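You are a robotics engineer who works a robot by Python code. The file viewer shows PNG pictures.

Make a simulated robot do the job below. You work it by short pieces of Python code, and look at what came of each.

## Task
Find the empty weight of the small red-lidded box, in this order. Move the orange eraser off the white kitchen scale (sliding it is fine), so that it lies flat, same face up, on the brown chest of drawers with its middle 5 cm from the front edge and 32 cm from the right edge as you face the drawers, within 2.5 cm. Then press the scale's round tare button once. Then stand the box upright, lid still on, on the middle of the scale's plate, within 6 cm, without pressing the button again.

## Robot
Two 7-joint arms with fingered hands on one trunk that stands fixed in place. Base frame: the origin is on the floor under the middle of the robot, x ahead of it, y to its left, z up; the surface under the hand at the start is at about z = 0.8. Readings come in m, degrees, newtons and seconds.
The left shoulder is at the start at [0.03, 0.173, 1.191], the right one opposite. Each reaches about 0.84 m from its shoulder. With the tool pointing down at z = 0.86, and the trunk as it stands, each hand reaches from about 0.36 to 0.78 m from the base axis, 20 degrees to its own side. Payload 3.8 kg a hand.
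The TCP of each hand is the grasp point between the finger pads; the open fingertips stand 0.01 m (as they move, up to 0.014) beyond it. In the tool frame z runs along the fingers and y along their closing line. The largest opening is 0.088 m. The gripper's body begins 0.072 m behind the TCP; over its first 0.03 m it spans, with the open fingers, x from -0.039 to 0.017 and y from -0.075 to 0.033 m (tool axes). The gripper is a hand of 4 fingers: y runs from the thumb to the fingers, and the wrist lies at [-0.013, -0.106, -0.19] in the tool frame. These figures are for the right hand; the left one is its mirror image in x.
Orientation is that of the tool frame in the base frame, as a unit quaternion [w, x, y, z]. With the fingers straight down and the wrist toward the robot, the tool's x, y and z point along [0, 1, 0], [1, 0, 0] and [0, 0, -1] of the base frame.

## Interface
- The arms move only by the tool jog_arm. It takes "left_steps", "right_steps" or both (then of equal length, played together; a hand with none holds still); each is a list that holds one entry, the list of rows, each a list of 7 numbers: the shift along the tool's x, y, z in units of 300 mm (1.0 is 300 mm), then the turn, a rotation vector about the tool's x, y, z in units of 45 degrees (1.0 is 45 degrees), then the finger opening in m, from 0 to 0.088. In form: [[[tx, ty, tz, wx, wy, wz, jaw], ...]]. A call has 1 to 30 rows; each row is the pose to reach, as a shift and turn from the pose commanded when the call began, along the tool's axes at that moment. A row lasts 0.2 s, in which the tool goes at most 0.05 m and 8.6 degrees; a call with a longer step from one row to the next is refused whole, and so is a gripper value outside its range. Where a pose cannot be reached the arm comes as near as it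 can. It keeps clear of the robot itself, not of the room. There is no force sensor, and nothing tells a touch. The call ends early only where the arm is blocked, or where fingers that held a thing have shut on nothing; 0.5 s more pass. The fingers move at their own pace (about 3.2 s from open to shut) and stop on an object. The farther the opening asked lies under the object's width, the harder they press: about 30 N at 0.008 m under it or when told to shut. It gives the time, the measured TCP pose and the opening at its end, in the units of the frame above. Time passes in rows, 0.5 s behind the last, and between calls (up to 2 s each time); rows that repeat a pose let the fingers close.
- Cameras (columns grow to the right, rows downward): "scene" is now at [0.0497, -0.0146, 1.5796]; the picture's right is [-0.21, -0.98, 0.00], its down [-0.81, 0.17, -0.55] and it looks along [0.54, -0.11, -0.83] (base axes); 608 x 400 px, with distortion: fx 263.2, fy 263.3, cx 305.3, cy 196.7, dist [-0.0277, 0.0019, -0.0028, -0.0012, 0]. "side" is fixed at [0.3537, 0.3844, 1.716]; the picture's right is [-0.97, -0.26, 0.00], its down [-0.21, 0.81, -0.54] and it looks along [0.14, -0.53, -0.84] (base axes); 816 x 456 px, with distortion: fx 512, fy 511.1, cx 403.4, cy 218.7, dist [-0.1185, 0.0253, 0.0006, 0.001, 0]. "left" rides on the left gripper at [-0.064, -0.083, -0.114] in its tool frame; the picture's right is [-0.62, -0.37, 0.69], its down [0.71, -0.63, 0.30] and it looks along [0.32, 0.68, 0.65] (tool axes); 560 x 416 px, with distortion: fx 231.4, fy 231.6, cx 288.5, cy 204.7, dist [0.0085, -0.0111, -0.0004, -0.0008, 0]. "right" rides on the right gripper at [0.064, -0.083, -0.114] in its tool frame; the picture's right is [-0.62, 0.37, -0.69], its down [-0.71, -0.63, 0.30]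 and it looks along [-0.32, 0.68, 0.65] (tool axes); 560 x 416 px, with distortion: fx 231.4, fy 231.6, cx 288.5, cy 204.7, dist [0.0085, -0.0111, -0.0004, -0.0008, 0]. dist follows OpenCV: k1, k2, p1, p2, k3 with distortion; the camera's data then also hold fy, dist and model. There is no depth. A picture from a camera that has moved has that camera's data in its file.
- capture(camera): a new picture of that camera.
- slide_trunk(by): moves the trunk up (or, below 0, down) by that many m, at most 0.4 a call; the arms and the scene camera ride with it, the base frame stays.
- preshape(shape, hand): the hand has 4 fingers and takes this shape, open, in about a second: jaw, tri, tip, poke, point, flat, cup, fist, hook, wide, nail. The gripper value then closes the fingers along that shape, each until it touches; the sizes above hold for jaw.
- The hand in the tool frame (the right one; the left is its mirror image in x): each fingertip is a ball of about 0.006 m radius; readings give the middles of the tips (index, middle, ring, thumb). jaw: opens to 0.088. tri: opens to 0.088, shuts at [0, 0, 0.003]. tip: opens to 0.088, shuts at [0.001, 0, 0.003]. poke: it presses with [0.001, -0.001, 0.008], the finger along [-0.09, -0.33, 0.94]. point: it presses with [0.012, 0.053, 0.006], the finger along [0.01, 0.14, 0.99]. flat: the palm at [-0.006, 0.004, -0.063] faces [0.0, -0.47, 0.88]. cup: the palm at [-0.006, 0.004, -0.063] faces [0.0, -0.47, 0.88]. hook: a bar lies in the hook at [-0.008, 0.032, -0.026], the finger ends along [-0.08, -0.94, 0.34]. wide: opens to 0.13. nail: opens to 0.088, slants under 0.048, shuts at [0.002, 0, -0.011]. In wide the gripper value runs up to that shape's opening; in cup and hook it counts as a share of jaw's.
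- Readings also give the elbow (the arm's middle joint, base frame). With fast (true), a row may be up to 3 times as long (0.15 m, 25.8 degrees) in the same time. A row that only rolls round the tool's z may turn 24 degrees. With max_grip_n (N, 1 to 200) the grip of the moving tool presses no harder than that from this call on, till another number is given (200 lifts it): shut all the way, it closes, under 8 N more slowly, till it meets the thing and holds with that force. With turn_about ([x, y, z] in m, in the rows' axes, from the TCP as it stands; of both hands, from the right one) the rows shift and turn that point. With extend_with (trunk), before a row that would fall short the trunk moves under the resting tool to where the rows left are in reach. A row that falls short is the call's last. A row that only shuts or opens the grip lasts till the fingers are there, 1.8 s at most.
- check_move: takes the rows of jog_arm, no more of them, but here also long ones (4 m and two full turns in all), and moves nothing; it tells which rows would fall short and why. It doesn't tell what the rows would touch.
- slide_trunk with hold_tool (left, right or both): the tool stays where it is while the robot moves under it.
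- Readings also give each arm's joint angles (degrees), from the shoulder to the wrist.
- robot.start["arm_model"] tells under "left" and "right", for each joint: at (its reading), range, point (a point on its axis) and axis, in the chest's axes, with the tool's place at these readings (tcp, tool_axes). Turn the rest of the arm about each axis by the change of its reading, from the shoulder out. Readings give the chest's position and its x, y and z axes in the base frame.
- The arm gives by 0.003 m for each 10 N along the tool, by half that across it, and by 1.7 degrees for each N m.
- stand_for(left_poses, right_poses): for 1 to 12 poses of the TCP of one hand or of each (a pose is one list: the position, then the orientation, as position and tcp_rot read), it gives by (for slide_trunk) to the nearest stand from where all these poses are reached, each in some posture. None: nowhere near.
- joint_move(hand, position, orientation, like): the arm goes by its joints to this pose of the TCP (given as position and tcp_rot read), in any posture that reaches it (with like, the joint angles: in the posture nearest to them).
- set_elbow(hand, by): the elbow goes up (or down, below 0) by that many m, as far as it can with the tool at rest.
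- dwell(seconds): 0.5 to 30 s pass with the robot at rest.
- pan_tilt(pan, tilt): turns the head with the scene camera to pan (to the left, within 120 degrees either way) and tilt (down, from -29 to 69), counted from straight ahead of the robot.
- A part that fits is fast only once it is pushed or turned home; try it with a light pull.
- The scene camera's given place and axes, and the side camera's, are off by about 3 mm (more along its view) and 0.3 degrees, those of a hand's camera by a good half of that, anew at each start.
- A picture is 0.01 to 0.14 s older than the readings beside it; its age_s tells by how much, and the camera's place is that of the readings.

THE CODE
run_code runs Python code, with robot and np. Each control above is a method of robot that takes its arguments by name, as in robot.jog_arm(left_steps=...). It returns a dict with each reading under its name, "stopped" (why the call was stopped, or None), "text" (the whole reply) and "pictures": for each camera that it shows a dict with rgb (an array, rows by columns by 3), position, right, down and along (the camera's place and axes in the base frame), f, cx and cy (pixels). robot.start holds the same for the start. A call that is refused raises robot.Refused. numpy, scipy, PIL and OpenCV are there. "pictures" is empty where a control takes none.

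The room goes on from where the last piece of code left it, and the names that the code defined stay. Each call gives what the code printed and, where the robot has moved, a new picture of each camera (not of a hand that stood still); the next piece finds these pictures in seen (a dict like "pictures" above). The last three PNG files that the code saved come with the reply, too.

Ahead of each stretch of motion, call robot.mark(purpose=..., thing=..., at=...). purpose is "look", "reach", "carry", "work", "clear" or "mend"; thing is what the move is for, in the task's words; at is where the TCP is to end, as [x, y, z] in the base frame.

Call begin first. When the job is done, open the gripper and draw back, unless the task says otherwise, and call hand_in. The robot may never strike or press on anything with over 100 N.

Request:
begin()

```text
The code runs in /workdir/runs/start0.
time: 0.0
left_position: [0.4926, 0.0862, 1.1162]
left_tcp_rot: [0.0, 0.707, 0.707, 0.0]
left_gripper_width: 0.0878
left_shape: jaw
left_fingertips: [[-0.0055, 0.049, 0.002], [0.009, 0.0499, 0.0027], [0.0237, 0.0501, 0.0005], [0.0003, -0.0491, 0.0011]]
left_joint angles: [-35.5, 23.0, -21.8, 117.7, -65.5, 19.8, 69.8]
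left_elbow: [0.166, 0.1953, 1.4842]
right_position: [0.522, -0.2823, 1.0765]
right_tcp_rot: [0.0, 0.707, 0.707, 0.001]
right_gripper_width: 0.0878
right_shape: jaw
right_fingertips: [[0.0047, 0.0493, 0.0017], [-0.0089, 0.0498, 0.0024], [-0.0224, 0.0498, -0.0005], [0.0003, -0.0505, 0.0012]]
right_joint angles: [0.1, 22.3, -15.5, 110.5, -16.3, 7.5, -3.8]
right_elbow: [0.1828, -0.2803, 1.4544]
trunk travel left (down, up): [-0.198, 0.392]
chest position: [0.0001, 0.0002, 1.19]
chest axes: [[1.0, 0.0, -0.0003], [0.0, 1.0, 0.0001], [0.0003, -0.0001, 1.0]]
head pan, tilt: [-11.9, 56.3]
at 0 s; pictures: scene, right, left, side
```

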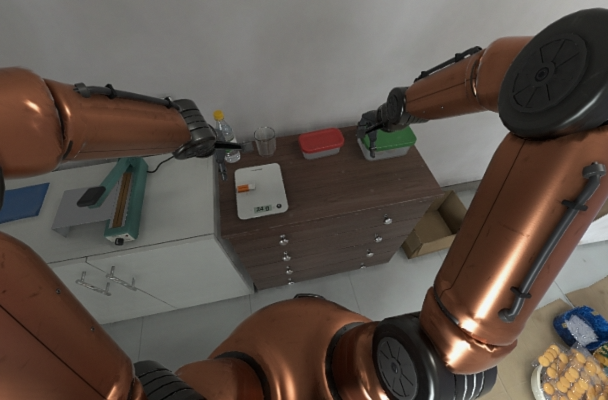

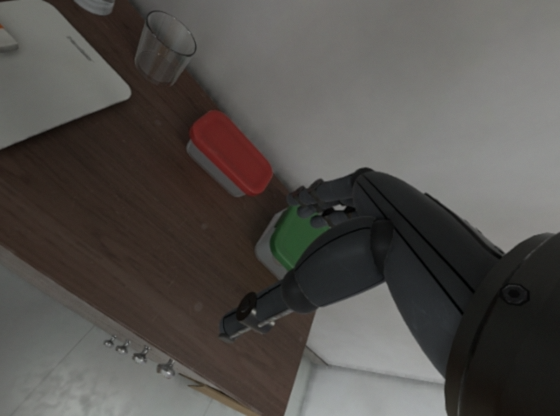

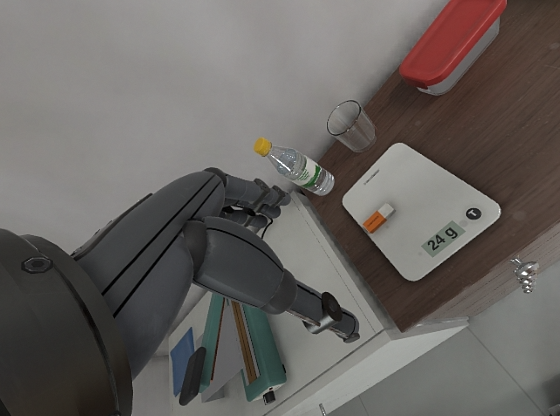

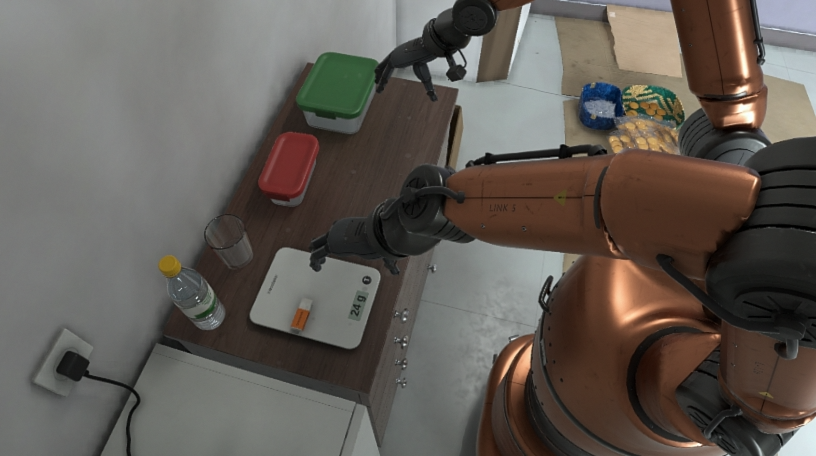

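```python
import numpy as np, cv2, os
from PIL import Image
S=robot.start
print(S.keys())
for k,p in S['pictures'].items():
    print(k,{a:(b if a!='rgb' else b.shape) for a,b in p.items()})
print(S['arm_model'])
def crop(p,box,s,name):
    im=Image.fromarray(p['rgb'] if isinstance(p,dict) else p).crop(box)
    im=im.resize((im.width*s,im.height*s),Image.BICUBIC); im.save(name)
P0=S['pictures']
crop(P0['side'],(140,30,480,440),3,'a.png')
crop(P0['scene'],(200,100,460,300),5,'b.png')
crop(P0['left'],(280,0,560,350),4,'c.png')
print(os.getcwd())
```

```text
dict_keys(['stopped', 'text', 'time', 'left_position', 'left_tcp_rot', 'left_gripper_width', 'left_shape', 'left_fingertips', 'left_joint angles', 'left_elbow', 'right_position', 'right_tcp_rot', 'right_gripper_width', 'right_shape', 'right_fingertips', 'right_joint angles', 'right_elbow', 'trunk travel left (down, up)', 'chest position', 'chest axes', 'head pan, tilt', 'pictures', 'arm_model'])
scene {'position': array([ 0.0497, -0.0146,  1.5796]), 'right': array([-0.2056, -0.9786,  0.    ]), 'down': array([-0.8148,  0.1711, -0.554 ]), 'along': array([ 0.5421, -0.1139, -0.8325]), 'f': 263.2, 'cx': 305.3, 'cy': 196.7, 'fy': 263.3, 'dist': array([-0.0277,  0.0019, -0.0028, -0.0012,  0.    ]), 'model': 'radial', 'age_s': 0.116, 'rgb': (400, 608, 3)}
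right {'position': array([ 0.4404, -0.2193,  1.1915]), 'right': array([ 0.3694, -0.6202,  0.692 ]), 'down': array([-0.6299, -0.7146, -0.3042]), 'along': array([ 0.6832, -0.3236, -0.6546]), 'f': 231.4, 'cx': 288.5, 'cy': 204.7, 'fy': 231.6, 'dist': array([ 0.0085, -0.0111, -0.0004, -0.0008,  0.    ]), 'model': 'radial', 'age_s': 0.119, 'rgb': (416, 560, 3)}
left {'position': array([0.41  , 0.0237, 1.2333]), 'right': array([-0.3677, -0.6212, -0.692 ]), 'down': array([-0.6306,  0.7135, -0.3054]), 'along': array([ 0.6835,  0.3241, -0.6541]), 'f': 231.4, 'cx': 288.5, 'cy': 204.7, 'fy': 231.6, 'dist': array([ 0.0085, -0.0111, -0.0004, -0.0008,  0.    ]), 'model': 'radial', 'age_s': 0.1, 'rgb': (416, 560, 3)}
side {'position': array([0.3537, 0.3844, 1.716 ]), 'right': array([-0.9666, -0.2563,  0.    ]), 'down': array([-0.2149,  0.8107, -0.5446]), 'along': array([ 0.1396, -0.5264, -0.8387]), 'f': 512.0, 'cx': 403.4, 'cy': 218.7, 'fy': 511.1, 'dist': array([-0.1185,  0.0253,  0.0006,  0.001 ,  0.    ]), 'model': 'radial', 'age_s': 0.101, 'rgb': (456, 816, 3)}
{'left': {'at': [-35.47, 23.02, -21.85, 117.65, -65.53, 19.81, 69.78], 'range': [[-129.0, 129.0], [-84.0, 118.0], [-147.0, 147.0], [2.0, 147.0], [-164.0, 164.0], [-115.0, 115.0], [-172.0, 172.0]], 'point': [[0.0297, 0.1193, -0.1483], [0.0297, 0.1735, 0.0003], [0.0605, 0.1834, 0.0914], [0.1647, 0.1957, 0.2944], [0.2525, 0.1636, 0.2546], [0.3861, 0.0992, 0.1169], [0.4282, 0.0992, 0.061]], 'axis': [[-0.0003, 0.343, 0.9394], [0.5803, 0.765, -0.2792], [-0.3183, -0.1024, -0.9425], [0.2597, 0.9467, -0.1906], [-0.6599, 0.3181, 0.6807], [0.7493, 0.3456, 0.5649], [-0.602, 0.0001, 0.7985]], 'slides': [False, False, False, False, False, False, False], 'tcp': [0.492, 0.0866, -0.0729], 'tool_axes': [[0.0001, 1.0, -0.0001], [1.0, -0.0001,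 0.0002], [0.0002, -0.0001, -1.0]]}, 'right': {'at': [0.15, 22.35, -15.54, 110.49, -16.26, 7.52, -3.83], 'range': [[-129.0, 129.0], [-84.0, 118.0], [-147.0, 147.0], [2.0, 147.0], [-164.0, 164.0], [-115.0, 115.0], [-172.0, 172.0]], 'point': [[0.0297, -0.1192, -0.1483], [0.0297, -0.1734, 0.0003], [0.0664, -0.2041, 0.0843], [0.1838, -0.2805, 0.2648], [0.2743, -0.2935, 0.2204], [0.4162, -0.2953, 0.0761], [0.4583, -0.2953, 0.0202]], 'axis': [[0.0003, 0.3429, -0.9394], [0.0025, 0.9394, 0.3429], [0.38, -0.318, 0.8686], [0.2502, 0.9394, 0.2345], [0.7012, -0.0088, -0.7129], [0.0533, 0.9978, 0.0401], [0.6021, -0.0001, -0.7985]], 'slides': [False, False, False, False, False, False, False], 'tcp': [0.5221, -0.2827, -0.1137], 'tool_axes': [[0.0, 1.0, -0.0001], [1.0, 0.0, 0.0003], [0.0003, -0.0001, -1.0]]}}
/workdir/runs/start0
at 0 s; pictures: a.png, b.png, c.png
```

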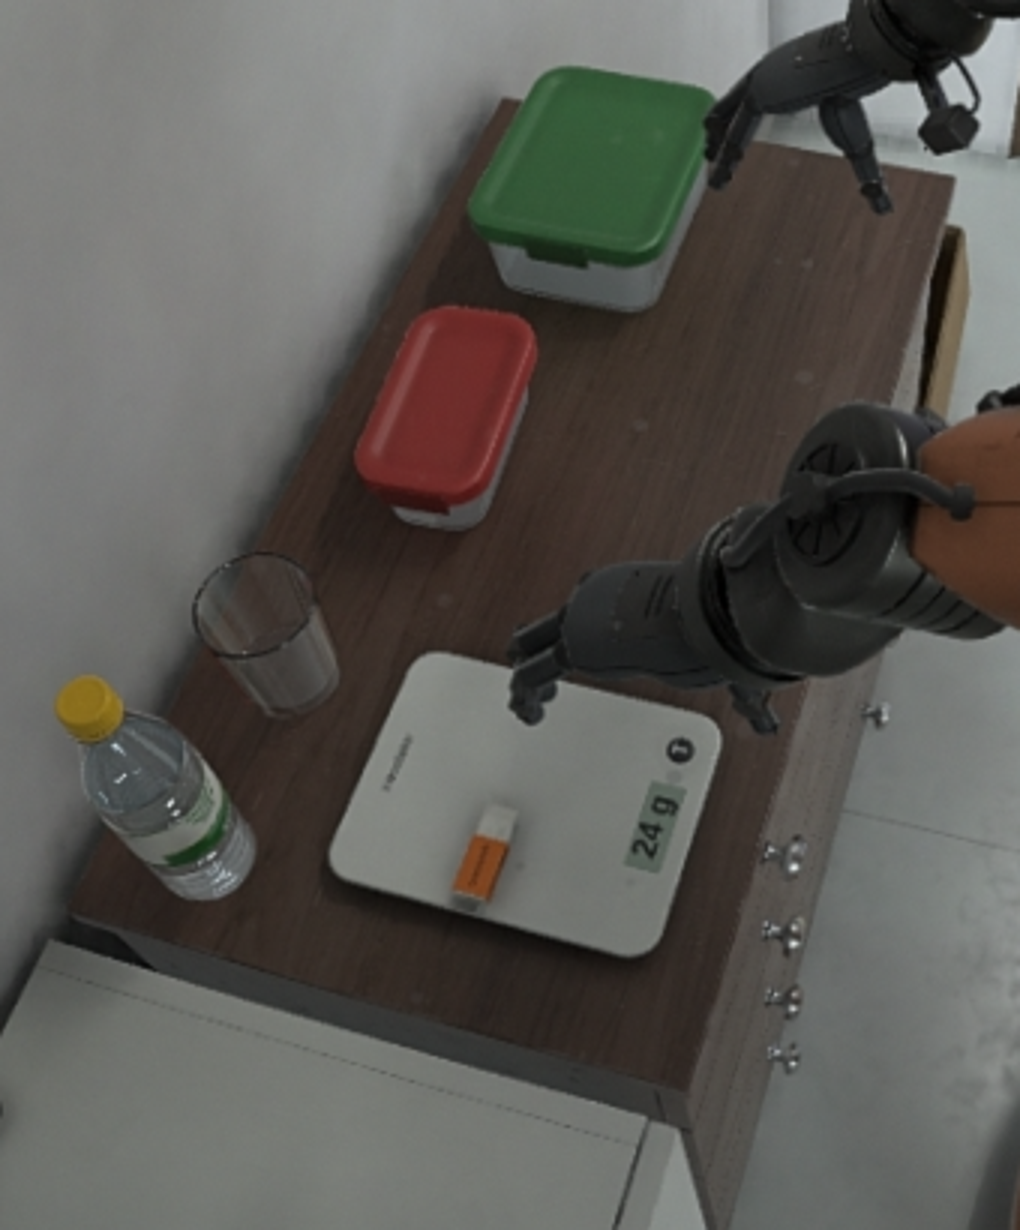

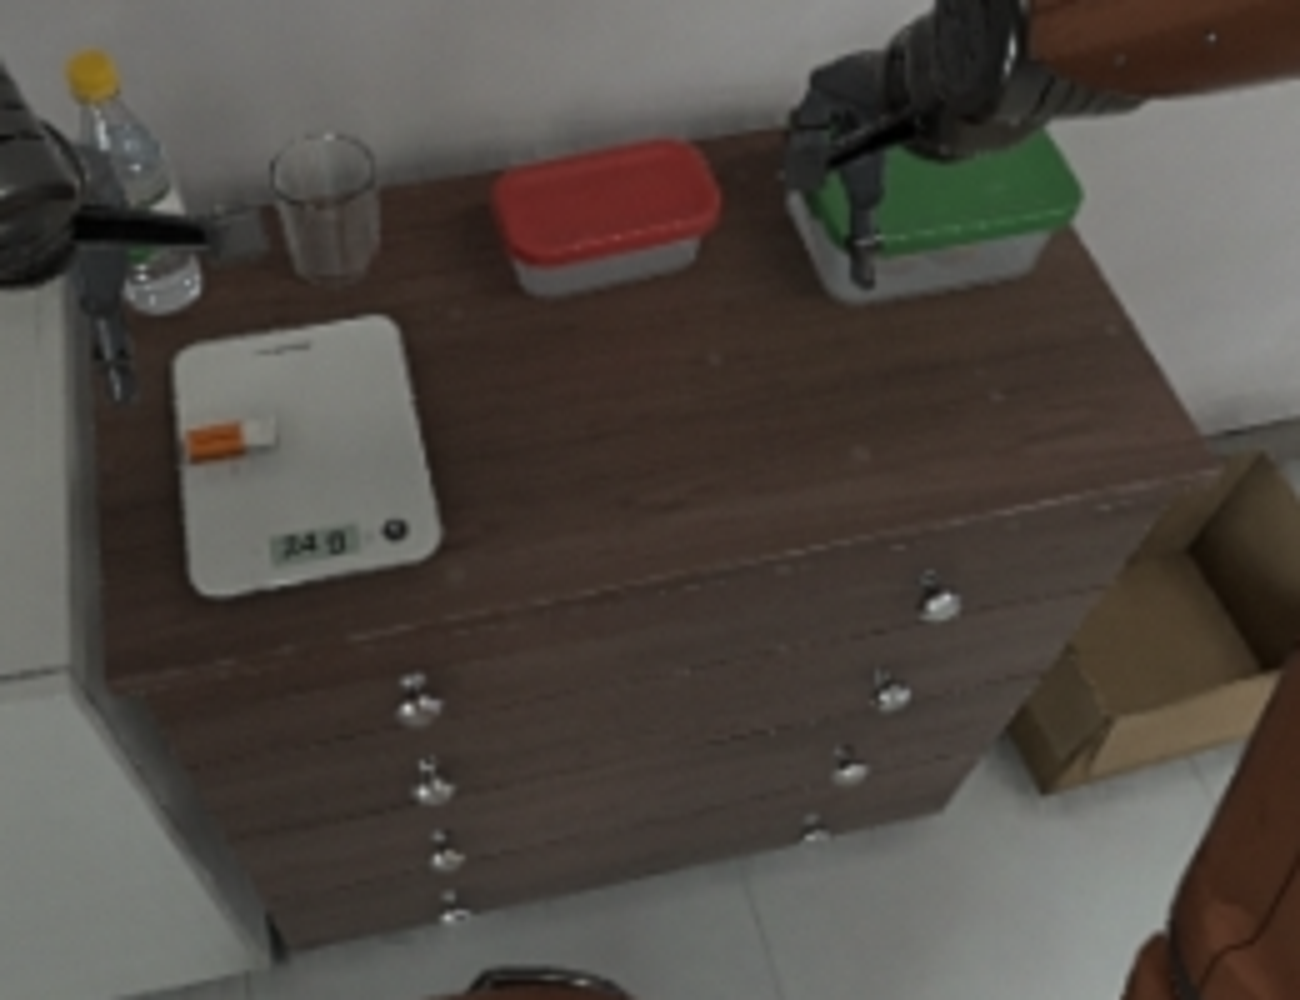

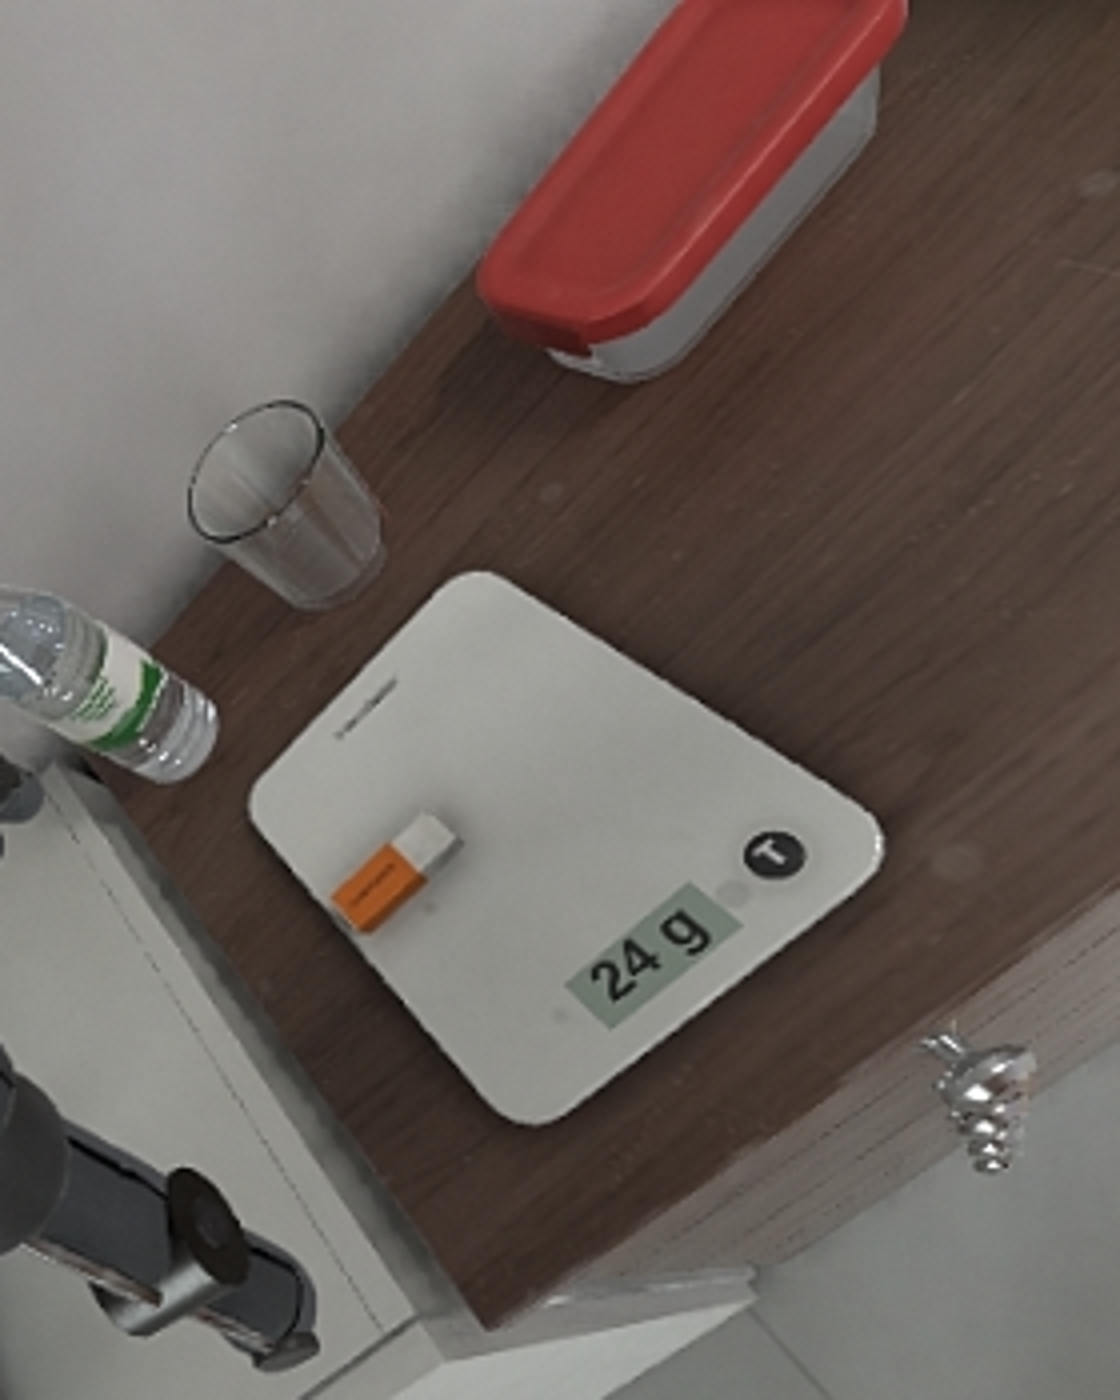

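```python
def Kof(p): return np.array([[p['f'],0,p['cx']],[0,p.get('fy',p['f']),p['cy']],[0,0,1.]])
def Rof(p):
    R=np.array([p['right'],p['down'],p['along']]).T
    u,s,v=np.linalg.svd(R); return u@v
def ray(p,uv):
    n=cv2.undistortPointsIter(np.array([[uv]],float),Kof(p),np.array(p['dist'],float),None,None,(3,100,1e-9))[0,0]
    d=Rof(p)@np.array([n[0],n[1],1]); return np.array(p['position']),d/np.linalg.norm(d)
def proj(p,X):
    X=np.atleast_2d(np.array(X,float)); c=(X-p['position'])@Rof(p)
    return cv2.projectPoints(c,np.zeros(3),np.zeros(3),Kof(p),np.array(p['dist'],float))[0][:,0]
def onz(p,uv,z):
    o,d=ray(p,uv); return o+d*(z-o[2])/d[2]
def tri(obs):
    A=np.zeros((3,3));b=np.zeros(3)
    for p,uv in obs:
        o,d=ray(p,uv);M=np.eye(3)-np.outer(d,d);A+=M;b+=M@o
    X=np.linalg.solve(A,b)
    return X.round(4),[ (proj(p,X)[0]-uv).round(1).tolist() for p,uv in obs]
def un(uv,off,s): return np.array([(uv[0]+.5)/s-.5+off[0],(uv[1]+.5)/s-.5+off[1]])
sd=lambda *uv:(P0['side'],un(uv,(140,30),3))
sc=lambda *uv:(P0['scene'],un(uv,(200,100),5))
lf=lambda *uv:(P0['left'],un(uv,(280,0),4))
print('button',tri([sd(680,750),sc(396,530),lf(774,855)]))
print('FL corner',tri([sd(690,1094),sc(108,692),lf(489,1331)]))
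print('FR corner',tri([sd(955,177),sc(1222,472)]))
print('spot',tri([sd(804,377),sc(861,453)]))
print('spot2',tri([sd(640,426),sc(714,358),lf(1096,184)]))
print('spot3',tri([sd(444,600),lf(552,491)]))
print('eraser orange',tri([sd(480,866),sc(215,438),lf(372,882)]))
crop(P0['right'],(0,0,340,416),3,'a.png')
def ortho(p,z,xr,yr,res,name=None):
    xs=np.arange(xr[1],xr[0],-res); ys=np.arange(yr[1],yr[0],-res)
    X,Y=np.meshgrid(xs,ys,indexing='ij')
    uv=proj(p,np.c_[X.ravel(),Y.ravel(),np.full(X.size,z)]).reshape(*X.shape,2).astype(np.float32)
    im=cv2.remap(p['rgb'],uv[...,0],uv[...,1],cv2.INTER_CUBIC)
    return im
```

```text
button (array([ 0.5367, -0.0258,  0.8094]), [[0.5, 1.1], [0.6, -0.8], [-0.2, 0.8]])
FL corner (array([0.4688, 0.1815, 0.7835]), [[0.8, 1.7], [0.0, -1.2], [1.6, 0.1]])
FR corner (array([ 0.4734, -0.6264,  0.7869]), [[0.2, 0.7], [0.3, -0.4]])
spot (array([ 0.5424, -0.3685,  0.7911]), [[0.3, 0.7], [0.2, -0.4]])
spot2 (array([ 0.6493, -0.2877,  0.7968]), [[0.7, -0.1], [0.5, -1.1], [-0.9, 3.1]])
spot3 (array([ 0.7389, -0.1048,  0.7952]), [[-0.2, -0.6], [-0.0, 0.7]])
eraser orange (array([0.6321, 0.089 , 0.8223]), [[-0.1, 0.9], [0.5, -1.0], [0.8, 1.4]])
at 0 s; pictures: a.png
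```

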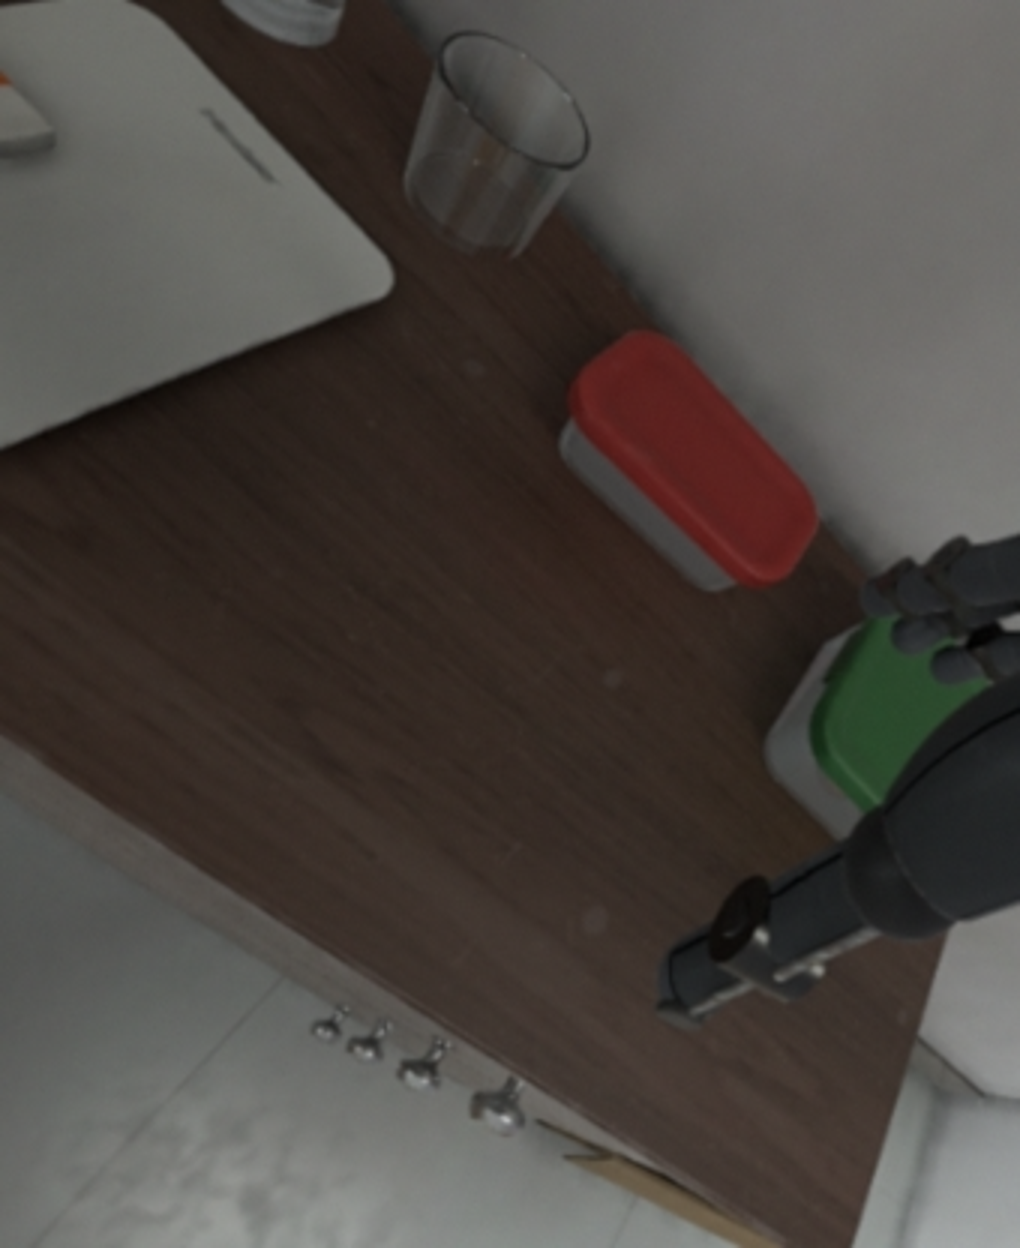

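```python
rt=lambda *uv:(P0['right'],un(uv,(0,0),3))
print('spot',tri([sd(804,377),sc(861,453),rt(595,919)]))
print('spot2',tri([sd(640,426),sc(714,358),lf(1096,184),rt(612,678)]))
print('spot2',tri([lf(1096,184),rt(612,678)]))
print('spot3',tri([sd(444,600),lf(552,491),rt(472,367)]))
print('spot3',tri([lf(552,491),rt(472,367)]))
print('logo',tri([sd(398,762),sc(284,349),lf(367,708),rt(239,146)]))
print('logo',tri([lf(367,708),rt(239,146)]))
def grid(im,xr,yr,res,step=0.05):
    im=im.copy()
    for x in np.arange(np.ceil(xr[0]/step)*step,xr[1],step):
        r=int(round((xr[1]-x)/res)); im[min(r,im.shape[0]-1),::4]=(0,255,255); cv2.putText(im,f'{x:.2f}',(0,r-2),0,0.4,(255,255,0),1)
    for y in np.arange(np.ceil(yr[0]/step)*step,yr[1],step):
        c=int(round((yr[1]-y)/res)); im[::4,min(c,im.shape[1]-1)]=(0,255,255); cv2.putText(im,f'{y:.2f}',(c+2,12),0,0.4,(255,255,0),1)
    return im
xr=(0.42,0.92);yr=(-0.7,0.25)
Image.fromarray(np.vstack([grid(ortho(P0[k],0.79,xr,yr,0.0008),xr,yr,0.0008) for k in ['side','scene']])).save('a.png')
Image.fromarray(np.vstack([grid(ortho(P0[k],0.79,xr,yr,0.0008),xr,yr,0.0008) for k in ['left','right']])).save('b.png')
```

```text
spot (array([ 0.5414, -0.368 ,  0.792 ]), [[0.6, 0.7], [0.3, -0.3], [0.4, -0.7]])
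spot2 (array([ 0.6488, -0.2875,  0.7969]), [[0.9, -0.0], [0.5, -1.0], [-0.7, 3.2], [0.5, -0.4]])
spot2 (array([ 0.6451, -0.2859,  0.8054]), [[1.2, 0.6], [0.7, -0.8]])
spot3 (array([ 0.735 , -0.1022,  0.7996]), [[0.7, -0.3], [-0.3, 1.4], [1.5, -0.3]])
spot3 (array([ 0.7305, -0.1027,  0.8049]), [[0.8, 0.6], [0.8, -0.7]])
logo (array([0.7108, 0.0328, 0.8153]), [[0.6, 0.8], [0.4, -1.2], [0.2, 1.4], [0.2, 0.6]])
logo (array([0.709, 0.031, 0.82 ]), [[0.3, 0.3], [0.5, -0.4]])
at 0 s; pictures: a.png, b.png
```

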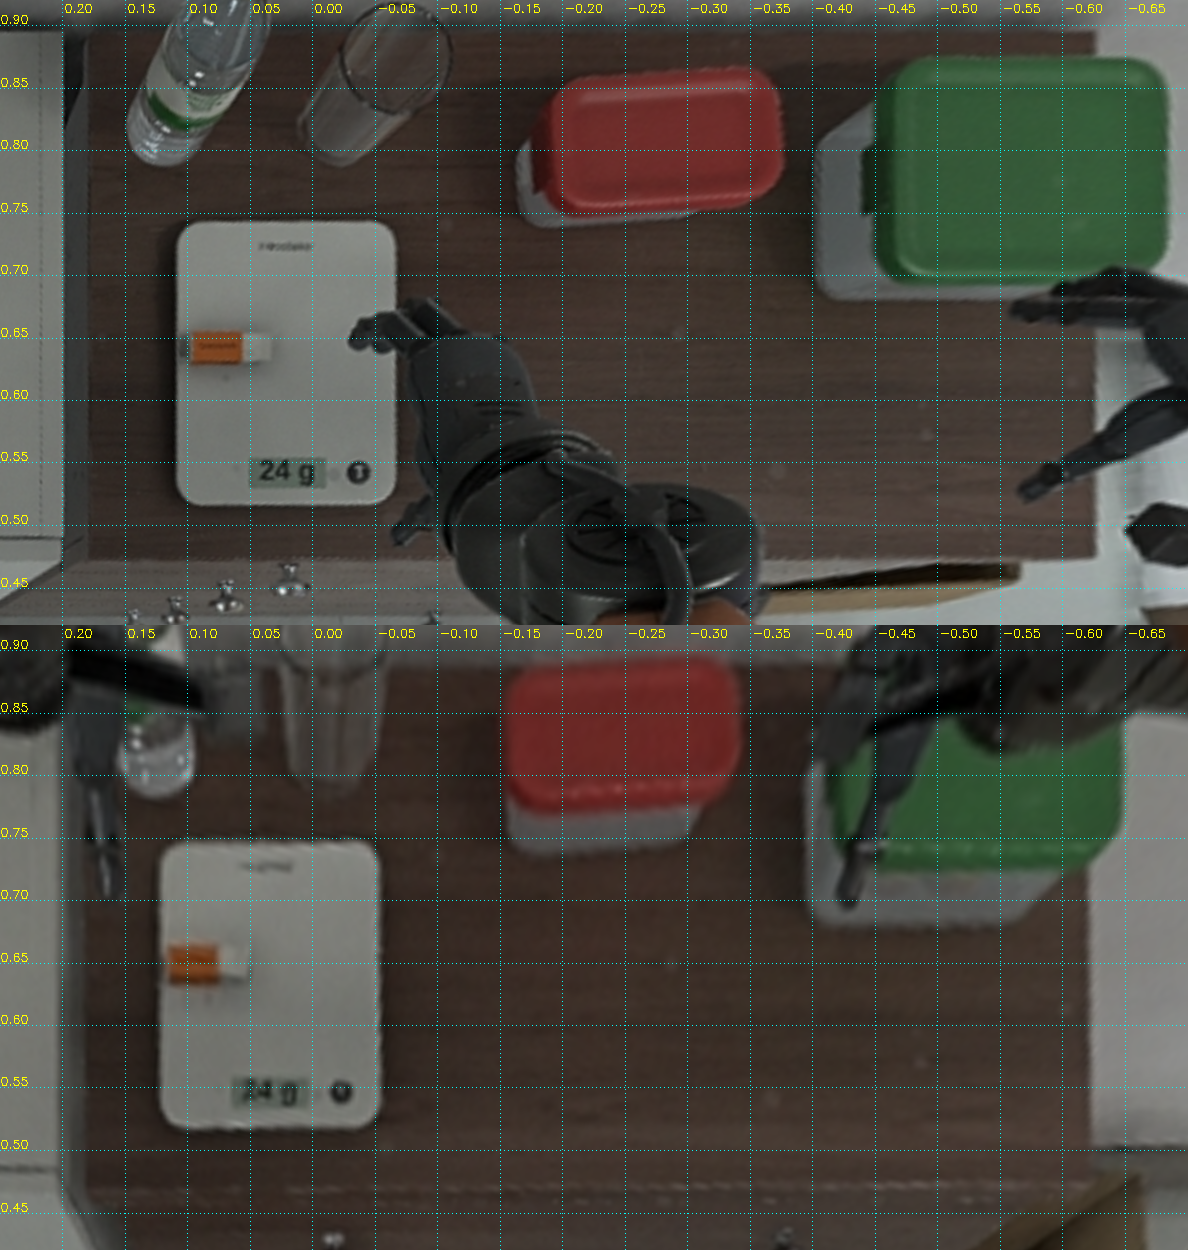

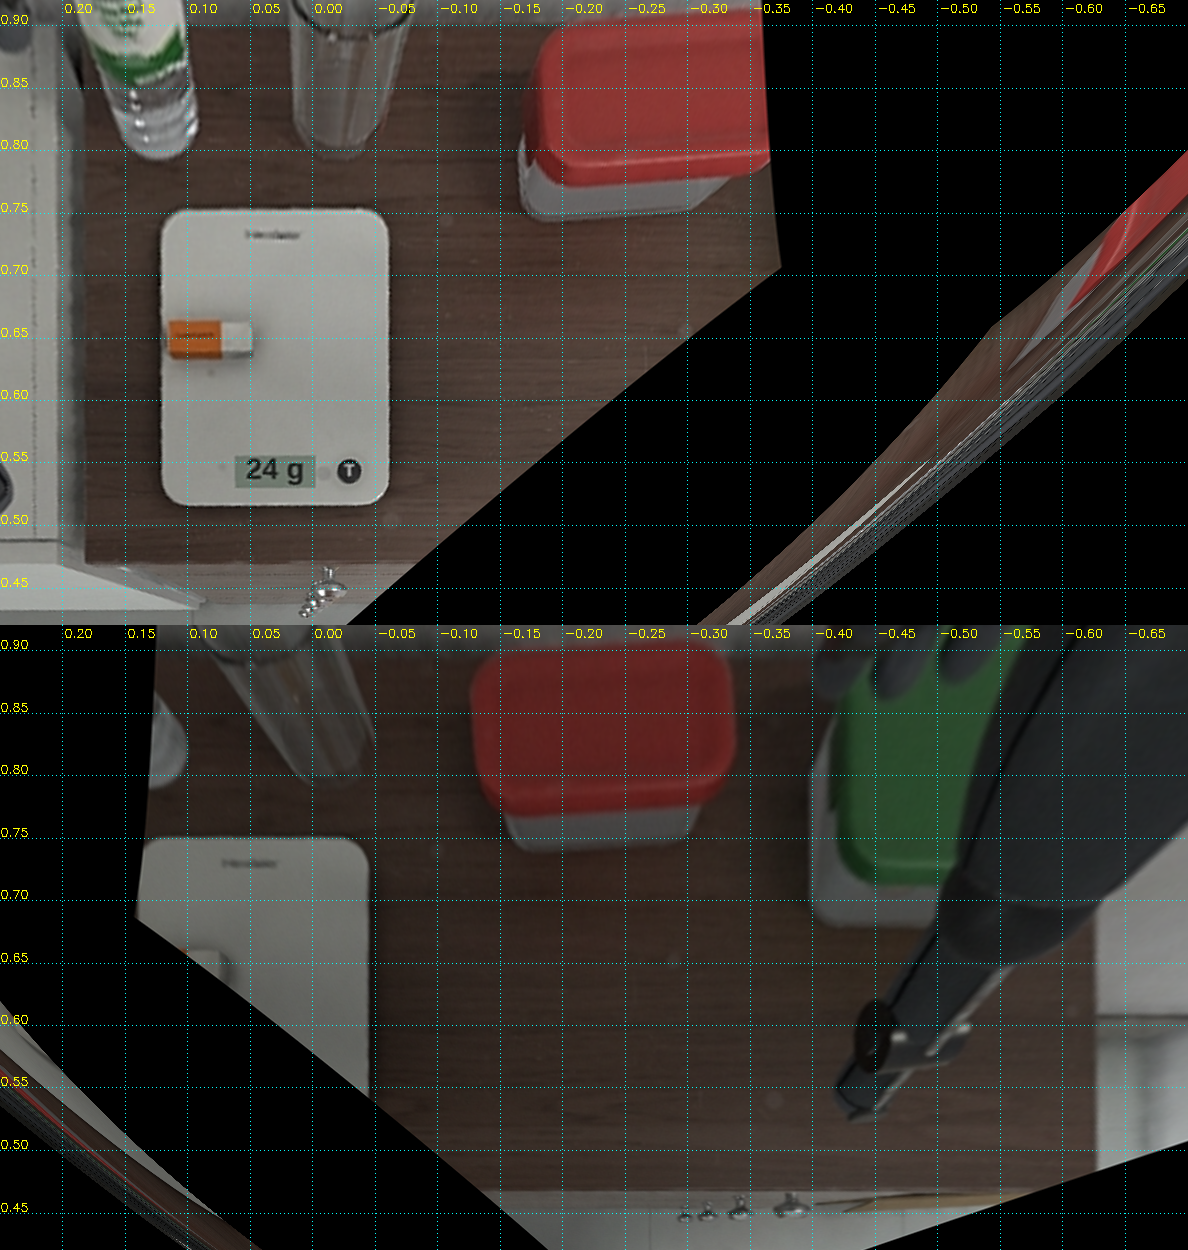

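```python
def multi(P,keys,z,xr,yr,res,name,step=0.02,cols=2,gain=1.0):
    ims=[grid(np.clip(ortho(P[k] if isinstance(k,str) else k,z,xr,yr,res)*gain,0,255).astype(np.uint8),xr,yr,res,step) for k in keys]
    while len(ims)%cols: ims.append(np.zeros_like(ims[0]))
    Image.fromarray(np.vstack([np.hstack(ims[i:i+cols]) for i in range(0,len(ims),cols)])).save(name)
ks=['side','scene','left','right']
multi(P0,ks,0.815,(0.49,0.75),(-0.08,0.14),0.0004,'a.png',gain=1.3)
multi(P0,ks,0.85,(0.69,0.87),(-0.35,-0.11),0.0004,'b.png',gain=1.5)
```

```text
at 0 s; pictures: a.png, b.png
```

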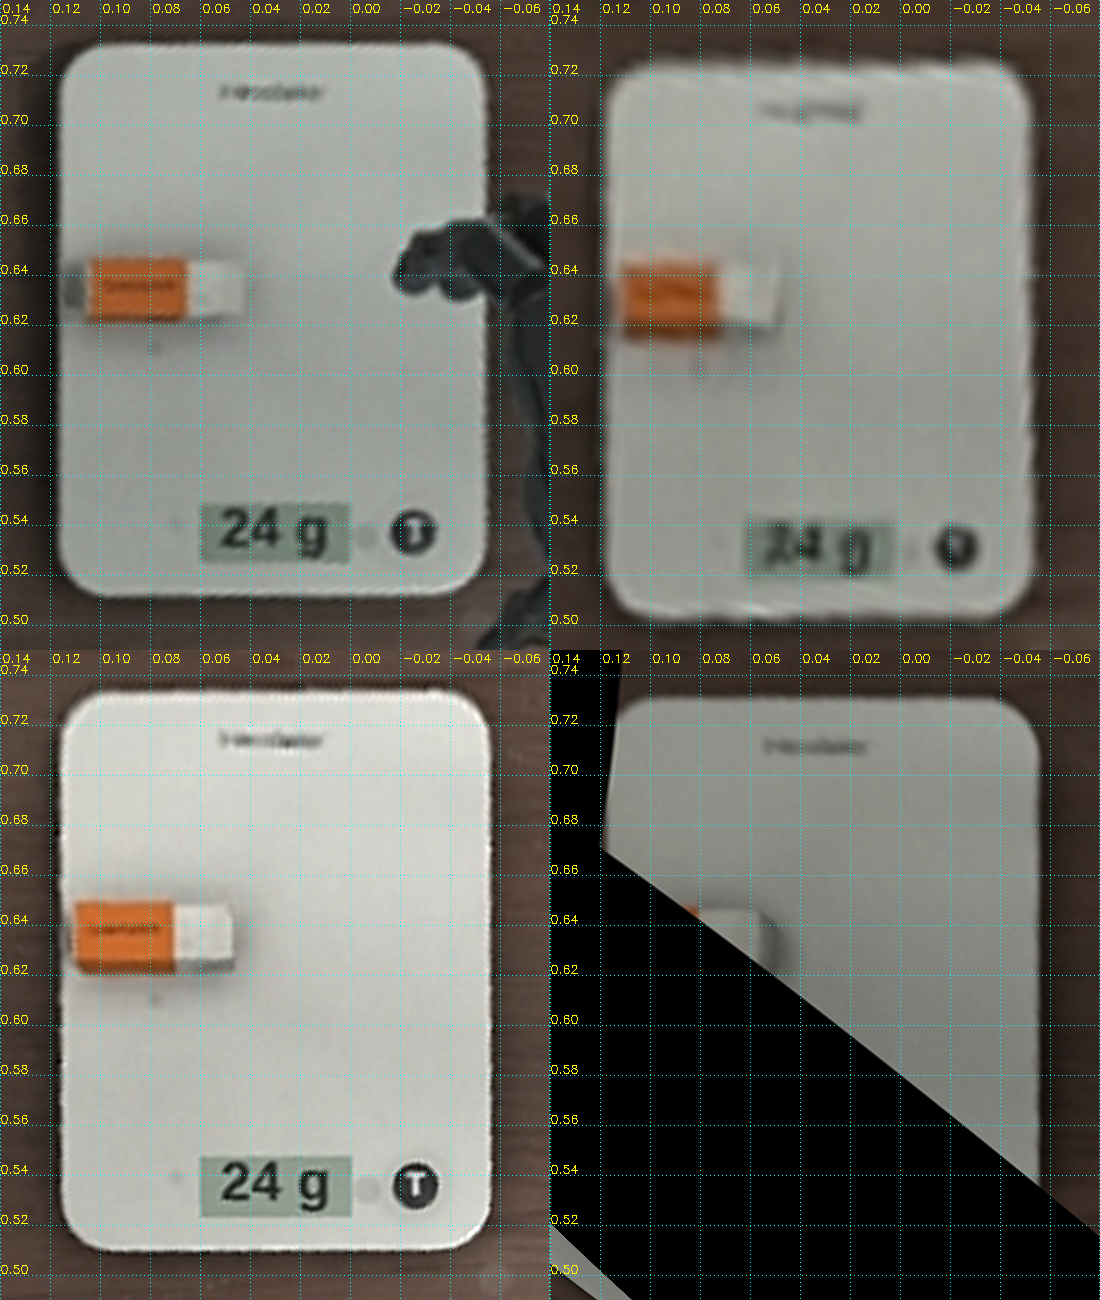

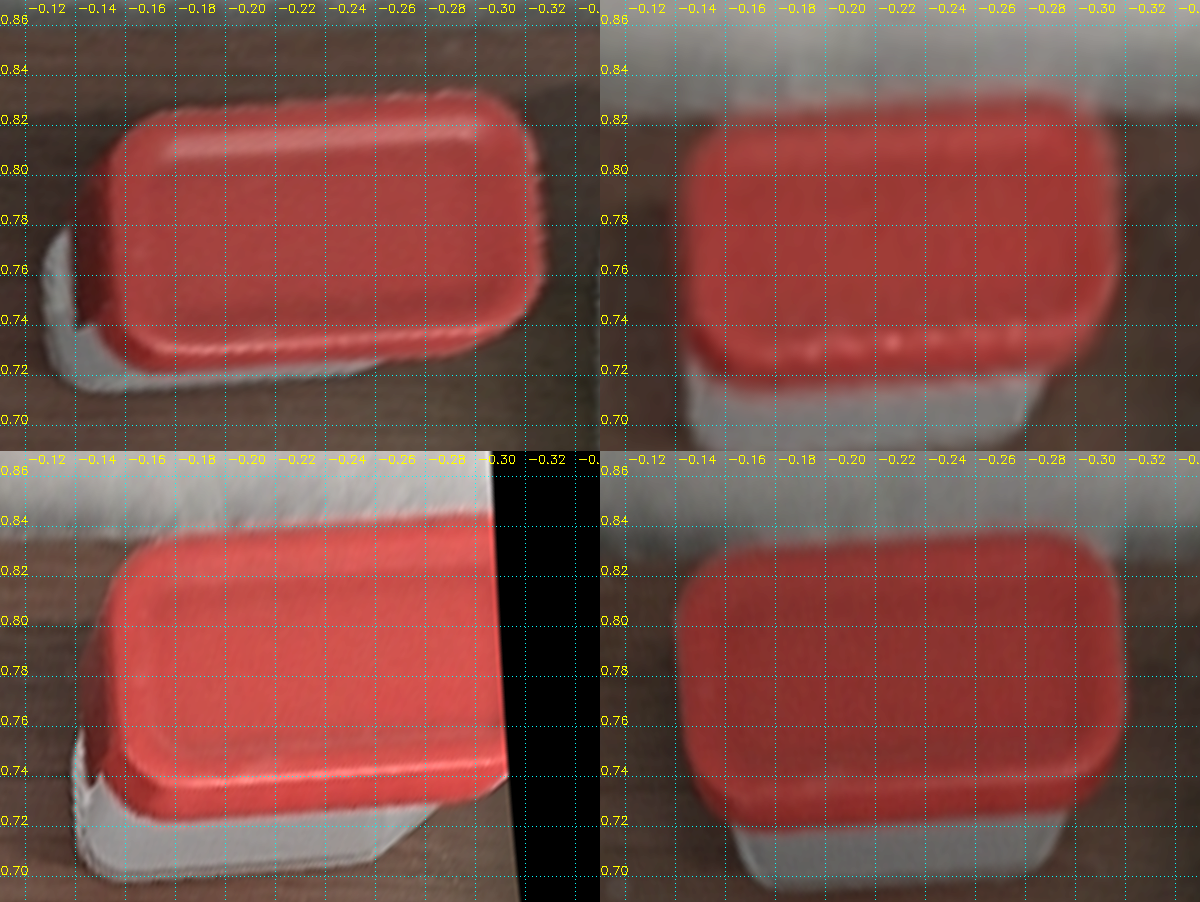

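```python
from scipy.spatial.transform import Rotation as Ro, Slerp
R0=np.array([[0,1,0],[1,0,0],[0,0,-1.]]).T
def ori(yaw=0,pitch=0):
    # pitch>0: fingers lean away from the wrist side (forward)
    return Ro.from_euler('z',yaw,degrees=True).as_matrix()@Ro.from_euler('y',-pitch,degrees=True).as_matrix()@R0
def q_of(R):
    q=Ro.from_matrix(R).as_quat(); return [float(q[3]),float(q[0]),float(q[1]),float(q[2])]
def R_of(q): return Ro.from_quat([q[1],q[2],q[3],q[0]]).as_matrix()
def pose(p,R): return [float(a) for a in p]+q_of(R)
def T(f,**k):
    try:
        r=f(**k); print(r['text']); return r
    except robot.Refused as e: print('REFUSED',e)
T(robot.stand_for,right_poses=[pose([0.776,-0.231,0.84],ori(3.7)),pose([0.776,-0.231,0.93],ori(3.7)),pose([0.63,0.03,0.86],ori(3.7))])
T(robot.stand_for,right_poses=[pose([0.776,-0.231,0.84],ori(3.7,10))])
T(robot.stand_for,left_poses=[pose([0.632,0.08,0.83],ori(0)),pose([0.52,-0.30,0.81],ori(-30)),pose([0.536,-0.026,0.82],ori(-15))])
T(robot.stand_for,left_poses=[pose([0.632,0.08,0.83],ori(0)),pose([0.52,-0.30,0.81],ori(0))])
```

```text
by: None
by: None
by: None
by: None
at 0 s; pictures: scene, side
```

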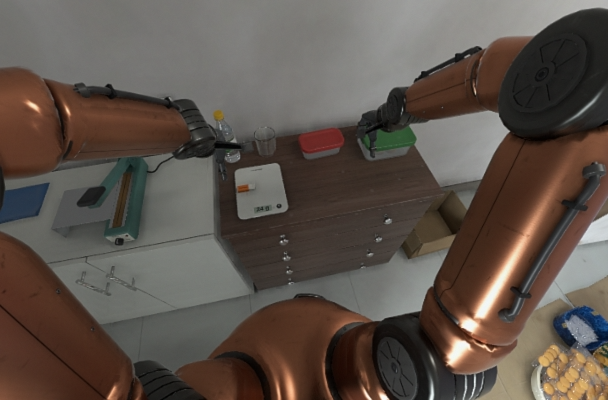

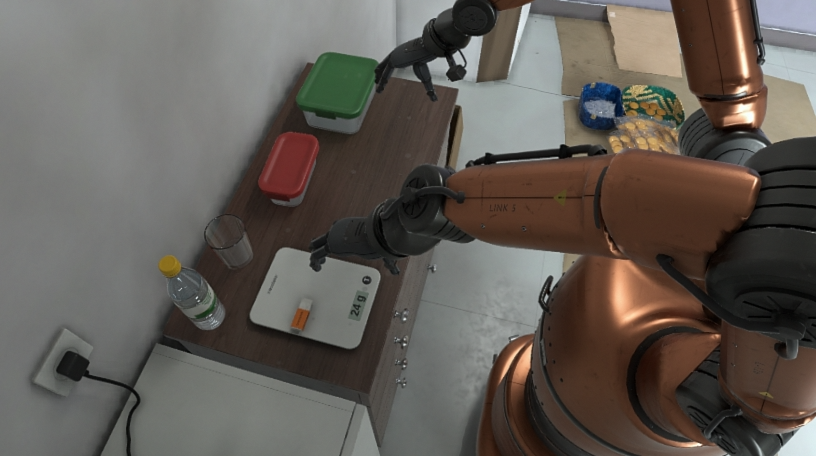

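```python
def sf(h,ps):
    try: return robot.stand_for(**{h+'_poses':ps})['text']
    except robot.Refused as e: return 'REF '+str(e)
for pit in [10,12,14,16,18,20,25,30]:
    print('box',pit,sf('right',[pose([0.776,-0.231,0.84],ori(3.7,pit))]))
print('L eraser',sf('left',[pose([0.632,0.08,0.83],ori(0))]))
print('R eraser',sf('right',[pose([0.632,0.08,0.83],ori(0))]))
for yw in [0,-20,-30,-45,-60]:
    print('L place',yw,sf('left',[pose([0.52,-0.30,0.81],ori(yw))]))
print('R place',sf('right',[pose([0.52,-0.30,0.81],ori(0))]))
print('L btn',sf('left',[pose([0.536,-0.026,0.82],ori(0))]))
print('R btn',sf('right',[pose([0.536,-0.026,0.82],ori(0))]))
print('R scale',sf('right',[pose([0.63,0.03,0.86],ori(3.7,15))]))
```

```text
box 10 by: None
box 12 by: None
box 14 by: None
box 16 by: None
box 18 by: None
box 20 by: None
box 25 by: -0.1
box 30 by: -0.1
L eraser by: -0.1
R eraser by: 0.0
L place 0 by: None
L place -20 by: None
L place -30 by: None
L place -45 by: -0.1
L place -60 by: -0.1
R place by: 0.0
L btn by: 0.0
R btn by: 0.0
R scale by: -0.1
at 0 s; pictures: scene, side
```

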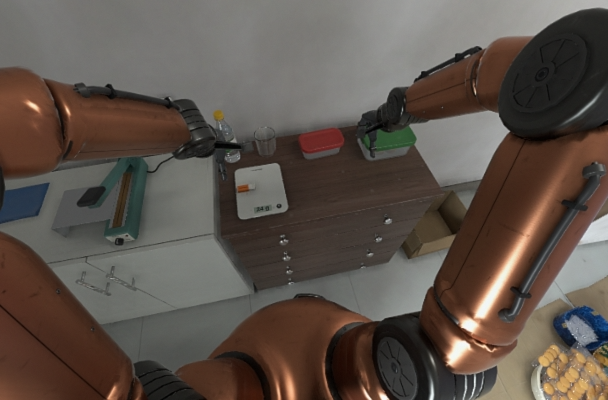

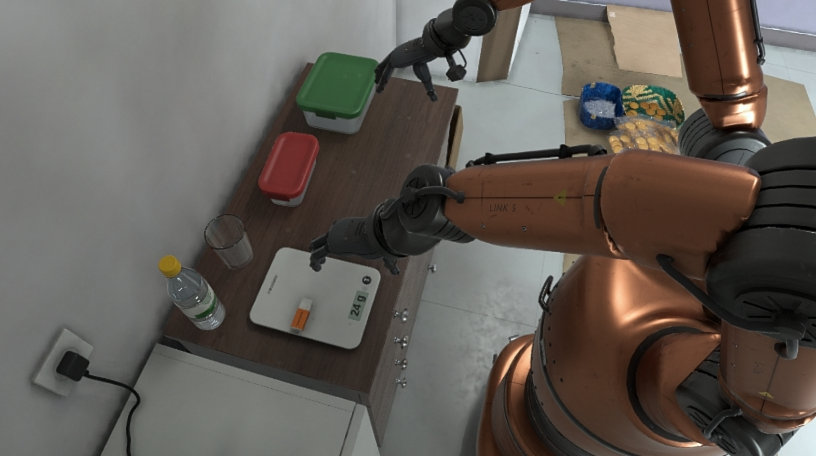

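```python
from scipy.optimize import least_squares
AM=S['arm_model']
def fk(h,q,chest=(0,0,1.19)):
    m=AM[h];R=np.eye(3);t=np.zeros(3);pts=[]
    for a,p,ax,qi in zip(m['at'],m['point'],m['axis'],q):
        p=np.array(p);ax=np.array(ax)/np.linalg.norm(ax)
        pts.append(R@p+t+chest)
        Ri=Ro.from_rotvec(ax*np.radians(qi-a)).as_matrix()
        t=R@(p-Ri@p)+t;R=R@Ri
    return R@np.array(m['tcp'])+t+chest,R@np.array(m['tool_axes']).T,np.array(pts)
for e in [2,10,15,20,25,30,40,50,60]:
    q=list(AM['right']['at']);q[3]=e
    p,R,pts=fk('right',q);print(e,np.linalg.norm(pts[5]-pts[1]).round(4))
cmd={h:[np.array(S[h+'_position'],float),R0.copy(),0.088] for h in ['left','right']}
def row(h,p,R,g):
    p0,Rc,_=cmd[h]
    return [float(a) for a in list(Rc.T@(np.array(p)-p0)/0.3)+list(Ro.from_matrix(Rc.T@R).as_rotvec(degrees=True)/45)+[g]]
def chk(h,L):
    try: return robot.check_move(**{h+'_steps':[[row(h,*x) for x in L]]})['text']
    except robot.Refused as e: return 'REF '+str(e)
print(chk('left',[([0.632,0.08,0.9],ori(0),.05),([0.632,0.08,0.83],ori(0),.05)]))
for pit in [10,15,20,25,30]:
    print(pit,chk('right',[([0.72,-0.231,0.95],ori(3.7,pit),.05),([0.776,-0.231,0.89],ori(3.7,pit),.05),([0.776,-0.231,0.84],ori(3.7,pit),.05)]))
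```

```text
2 0.6211
10 0.6238
15 0.624
20 0.6229
25 0.6207
30 0.6173
40 0.6069
50 0.592
60 0.5726
every row is in reach
left fingertips at the last pose, as now bent (base frame): [[0.681, 0.075, 0.829], [0.682, 0.089, 0.828], [0.682, 0.103, 0.831], [0.582, 0.08, 0.83]]
10 right hand would fall short: row 2, 3 (row 2: the arm is stretched; short by 0.007 m and 0.0 degrees; the last pose is in reach with the trunk moved by -0.1 m; with extend_with the robot looks for a place from which the rows are in reach)
right fingertips at the last pose, as now bent (base frame): [[0.825, -0.223, 0.847], [0.827, -0.237, 0.846], [0.827, -0.251, 0.849], [0.727, -0.235, 0.831]]
15 right hand would fall short: row 3 (row 3: the arm is stretched; short by 0.026 m and 0.0 degrees; the last pose is in reach with the trunk moved by -0.05 m; with extend_with the robot looks for a place from which the rows are in reach)
right fingertips at the last pose, as now bent (base frame): [[0.824, -0.223, 0.851], [0.826, -0.237, 0.85], [0.826, -0.251, 0.853], [0.728, -0.235, 0.826]]
20 every row is in reach
right fingertips at the last pose, as now bent (base frame): [[0.823, -0.223, 0.855], [0.825, -0.237, 0.855], [0.825, -0.251, 0.857], [0.73, -0.234, 0.822]]
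25 every row is in reach
right fingertips at the last pose, as now bent (base frame): [[0.821, -0.224, 0.859], [0.824, -0.237, 0.859], [0.823, -0.251, 0.861], [0.732, -0.234, 0.818]]
30 every row is in reach
right fingertips at the last pose, as now bent (base frame): [[0.819, -0.224, 0.863], [0.822, -0.238, 0.863], [0.821, -0.252, 0.865], [0.734, -0.234, 0.814]]
at 0 s; pictures: scene, side
```

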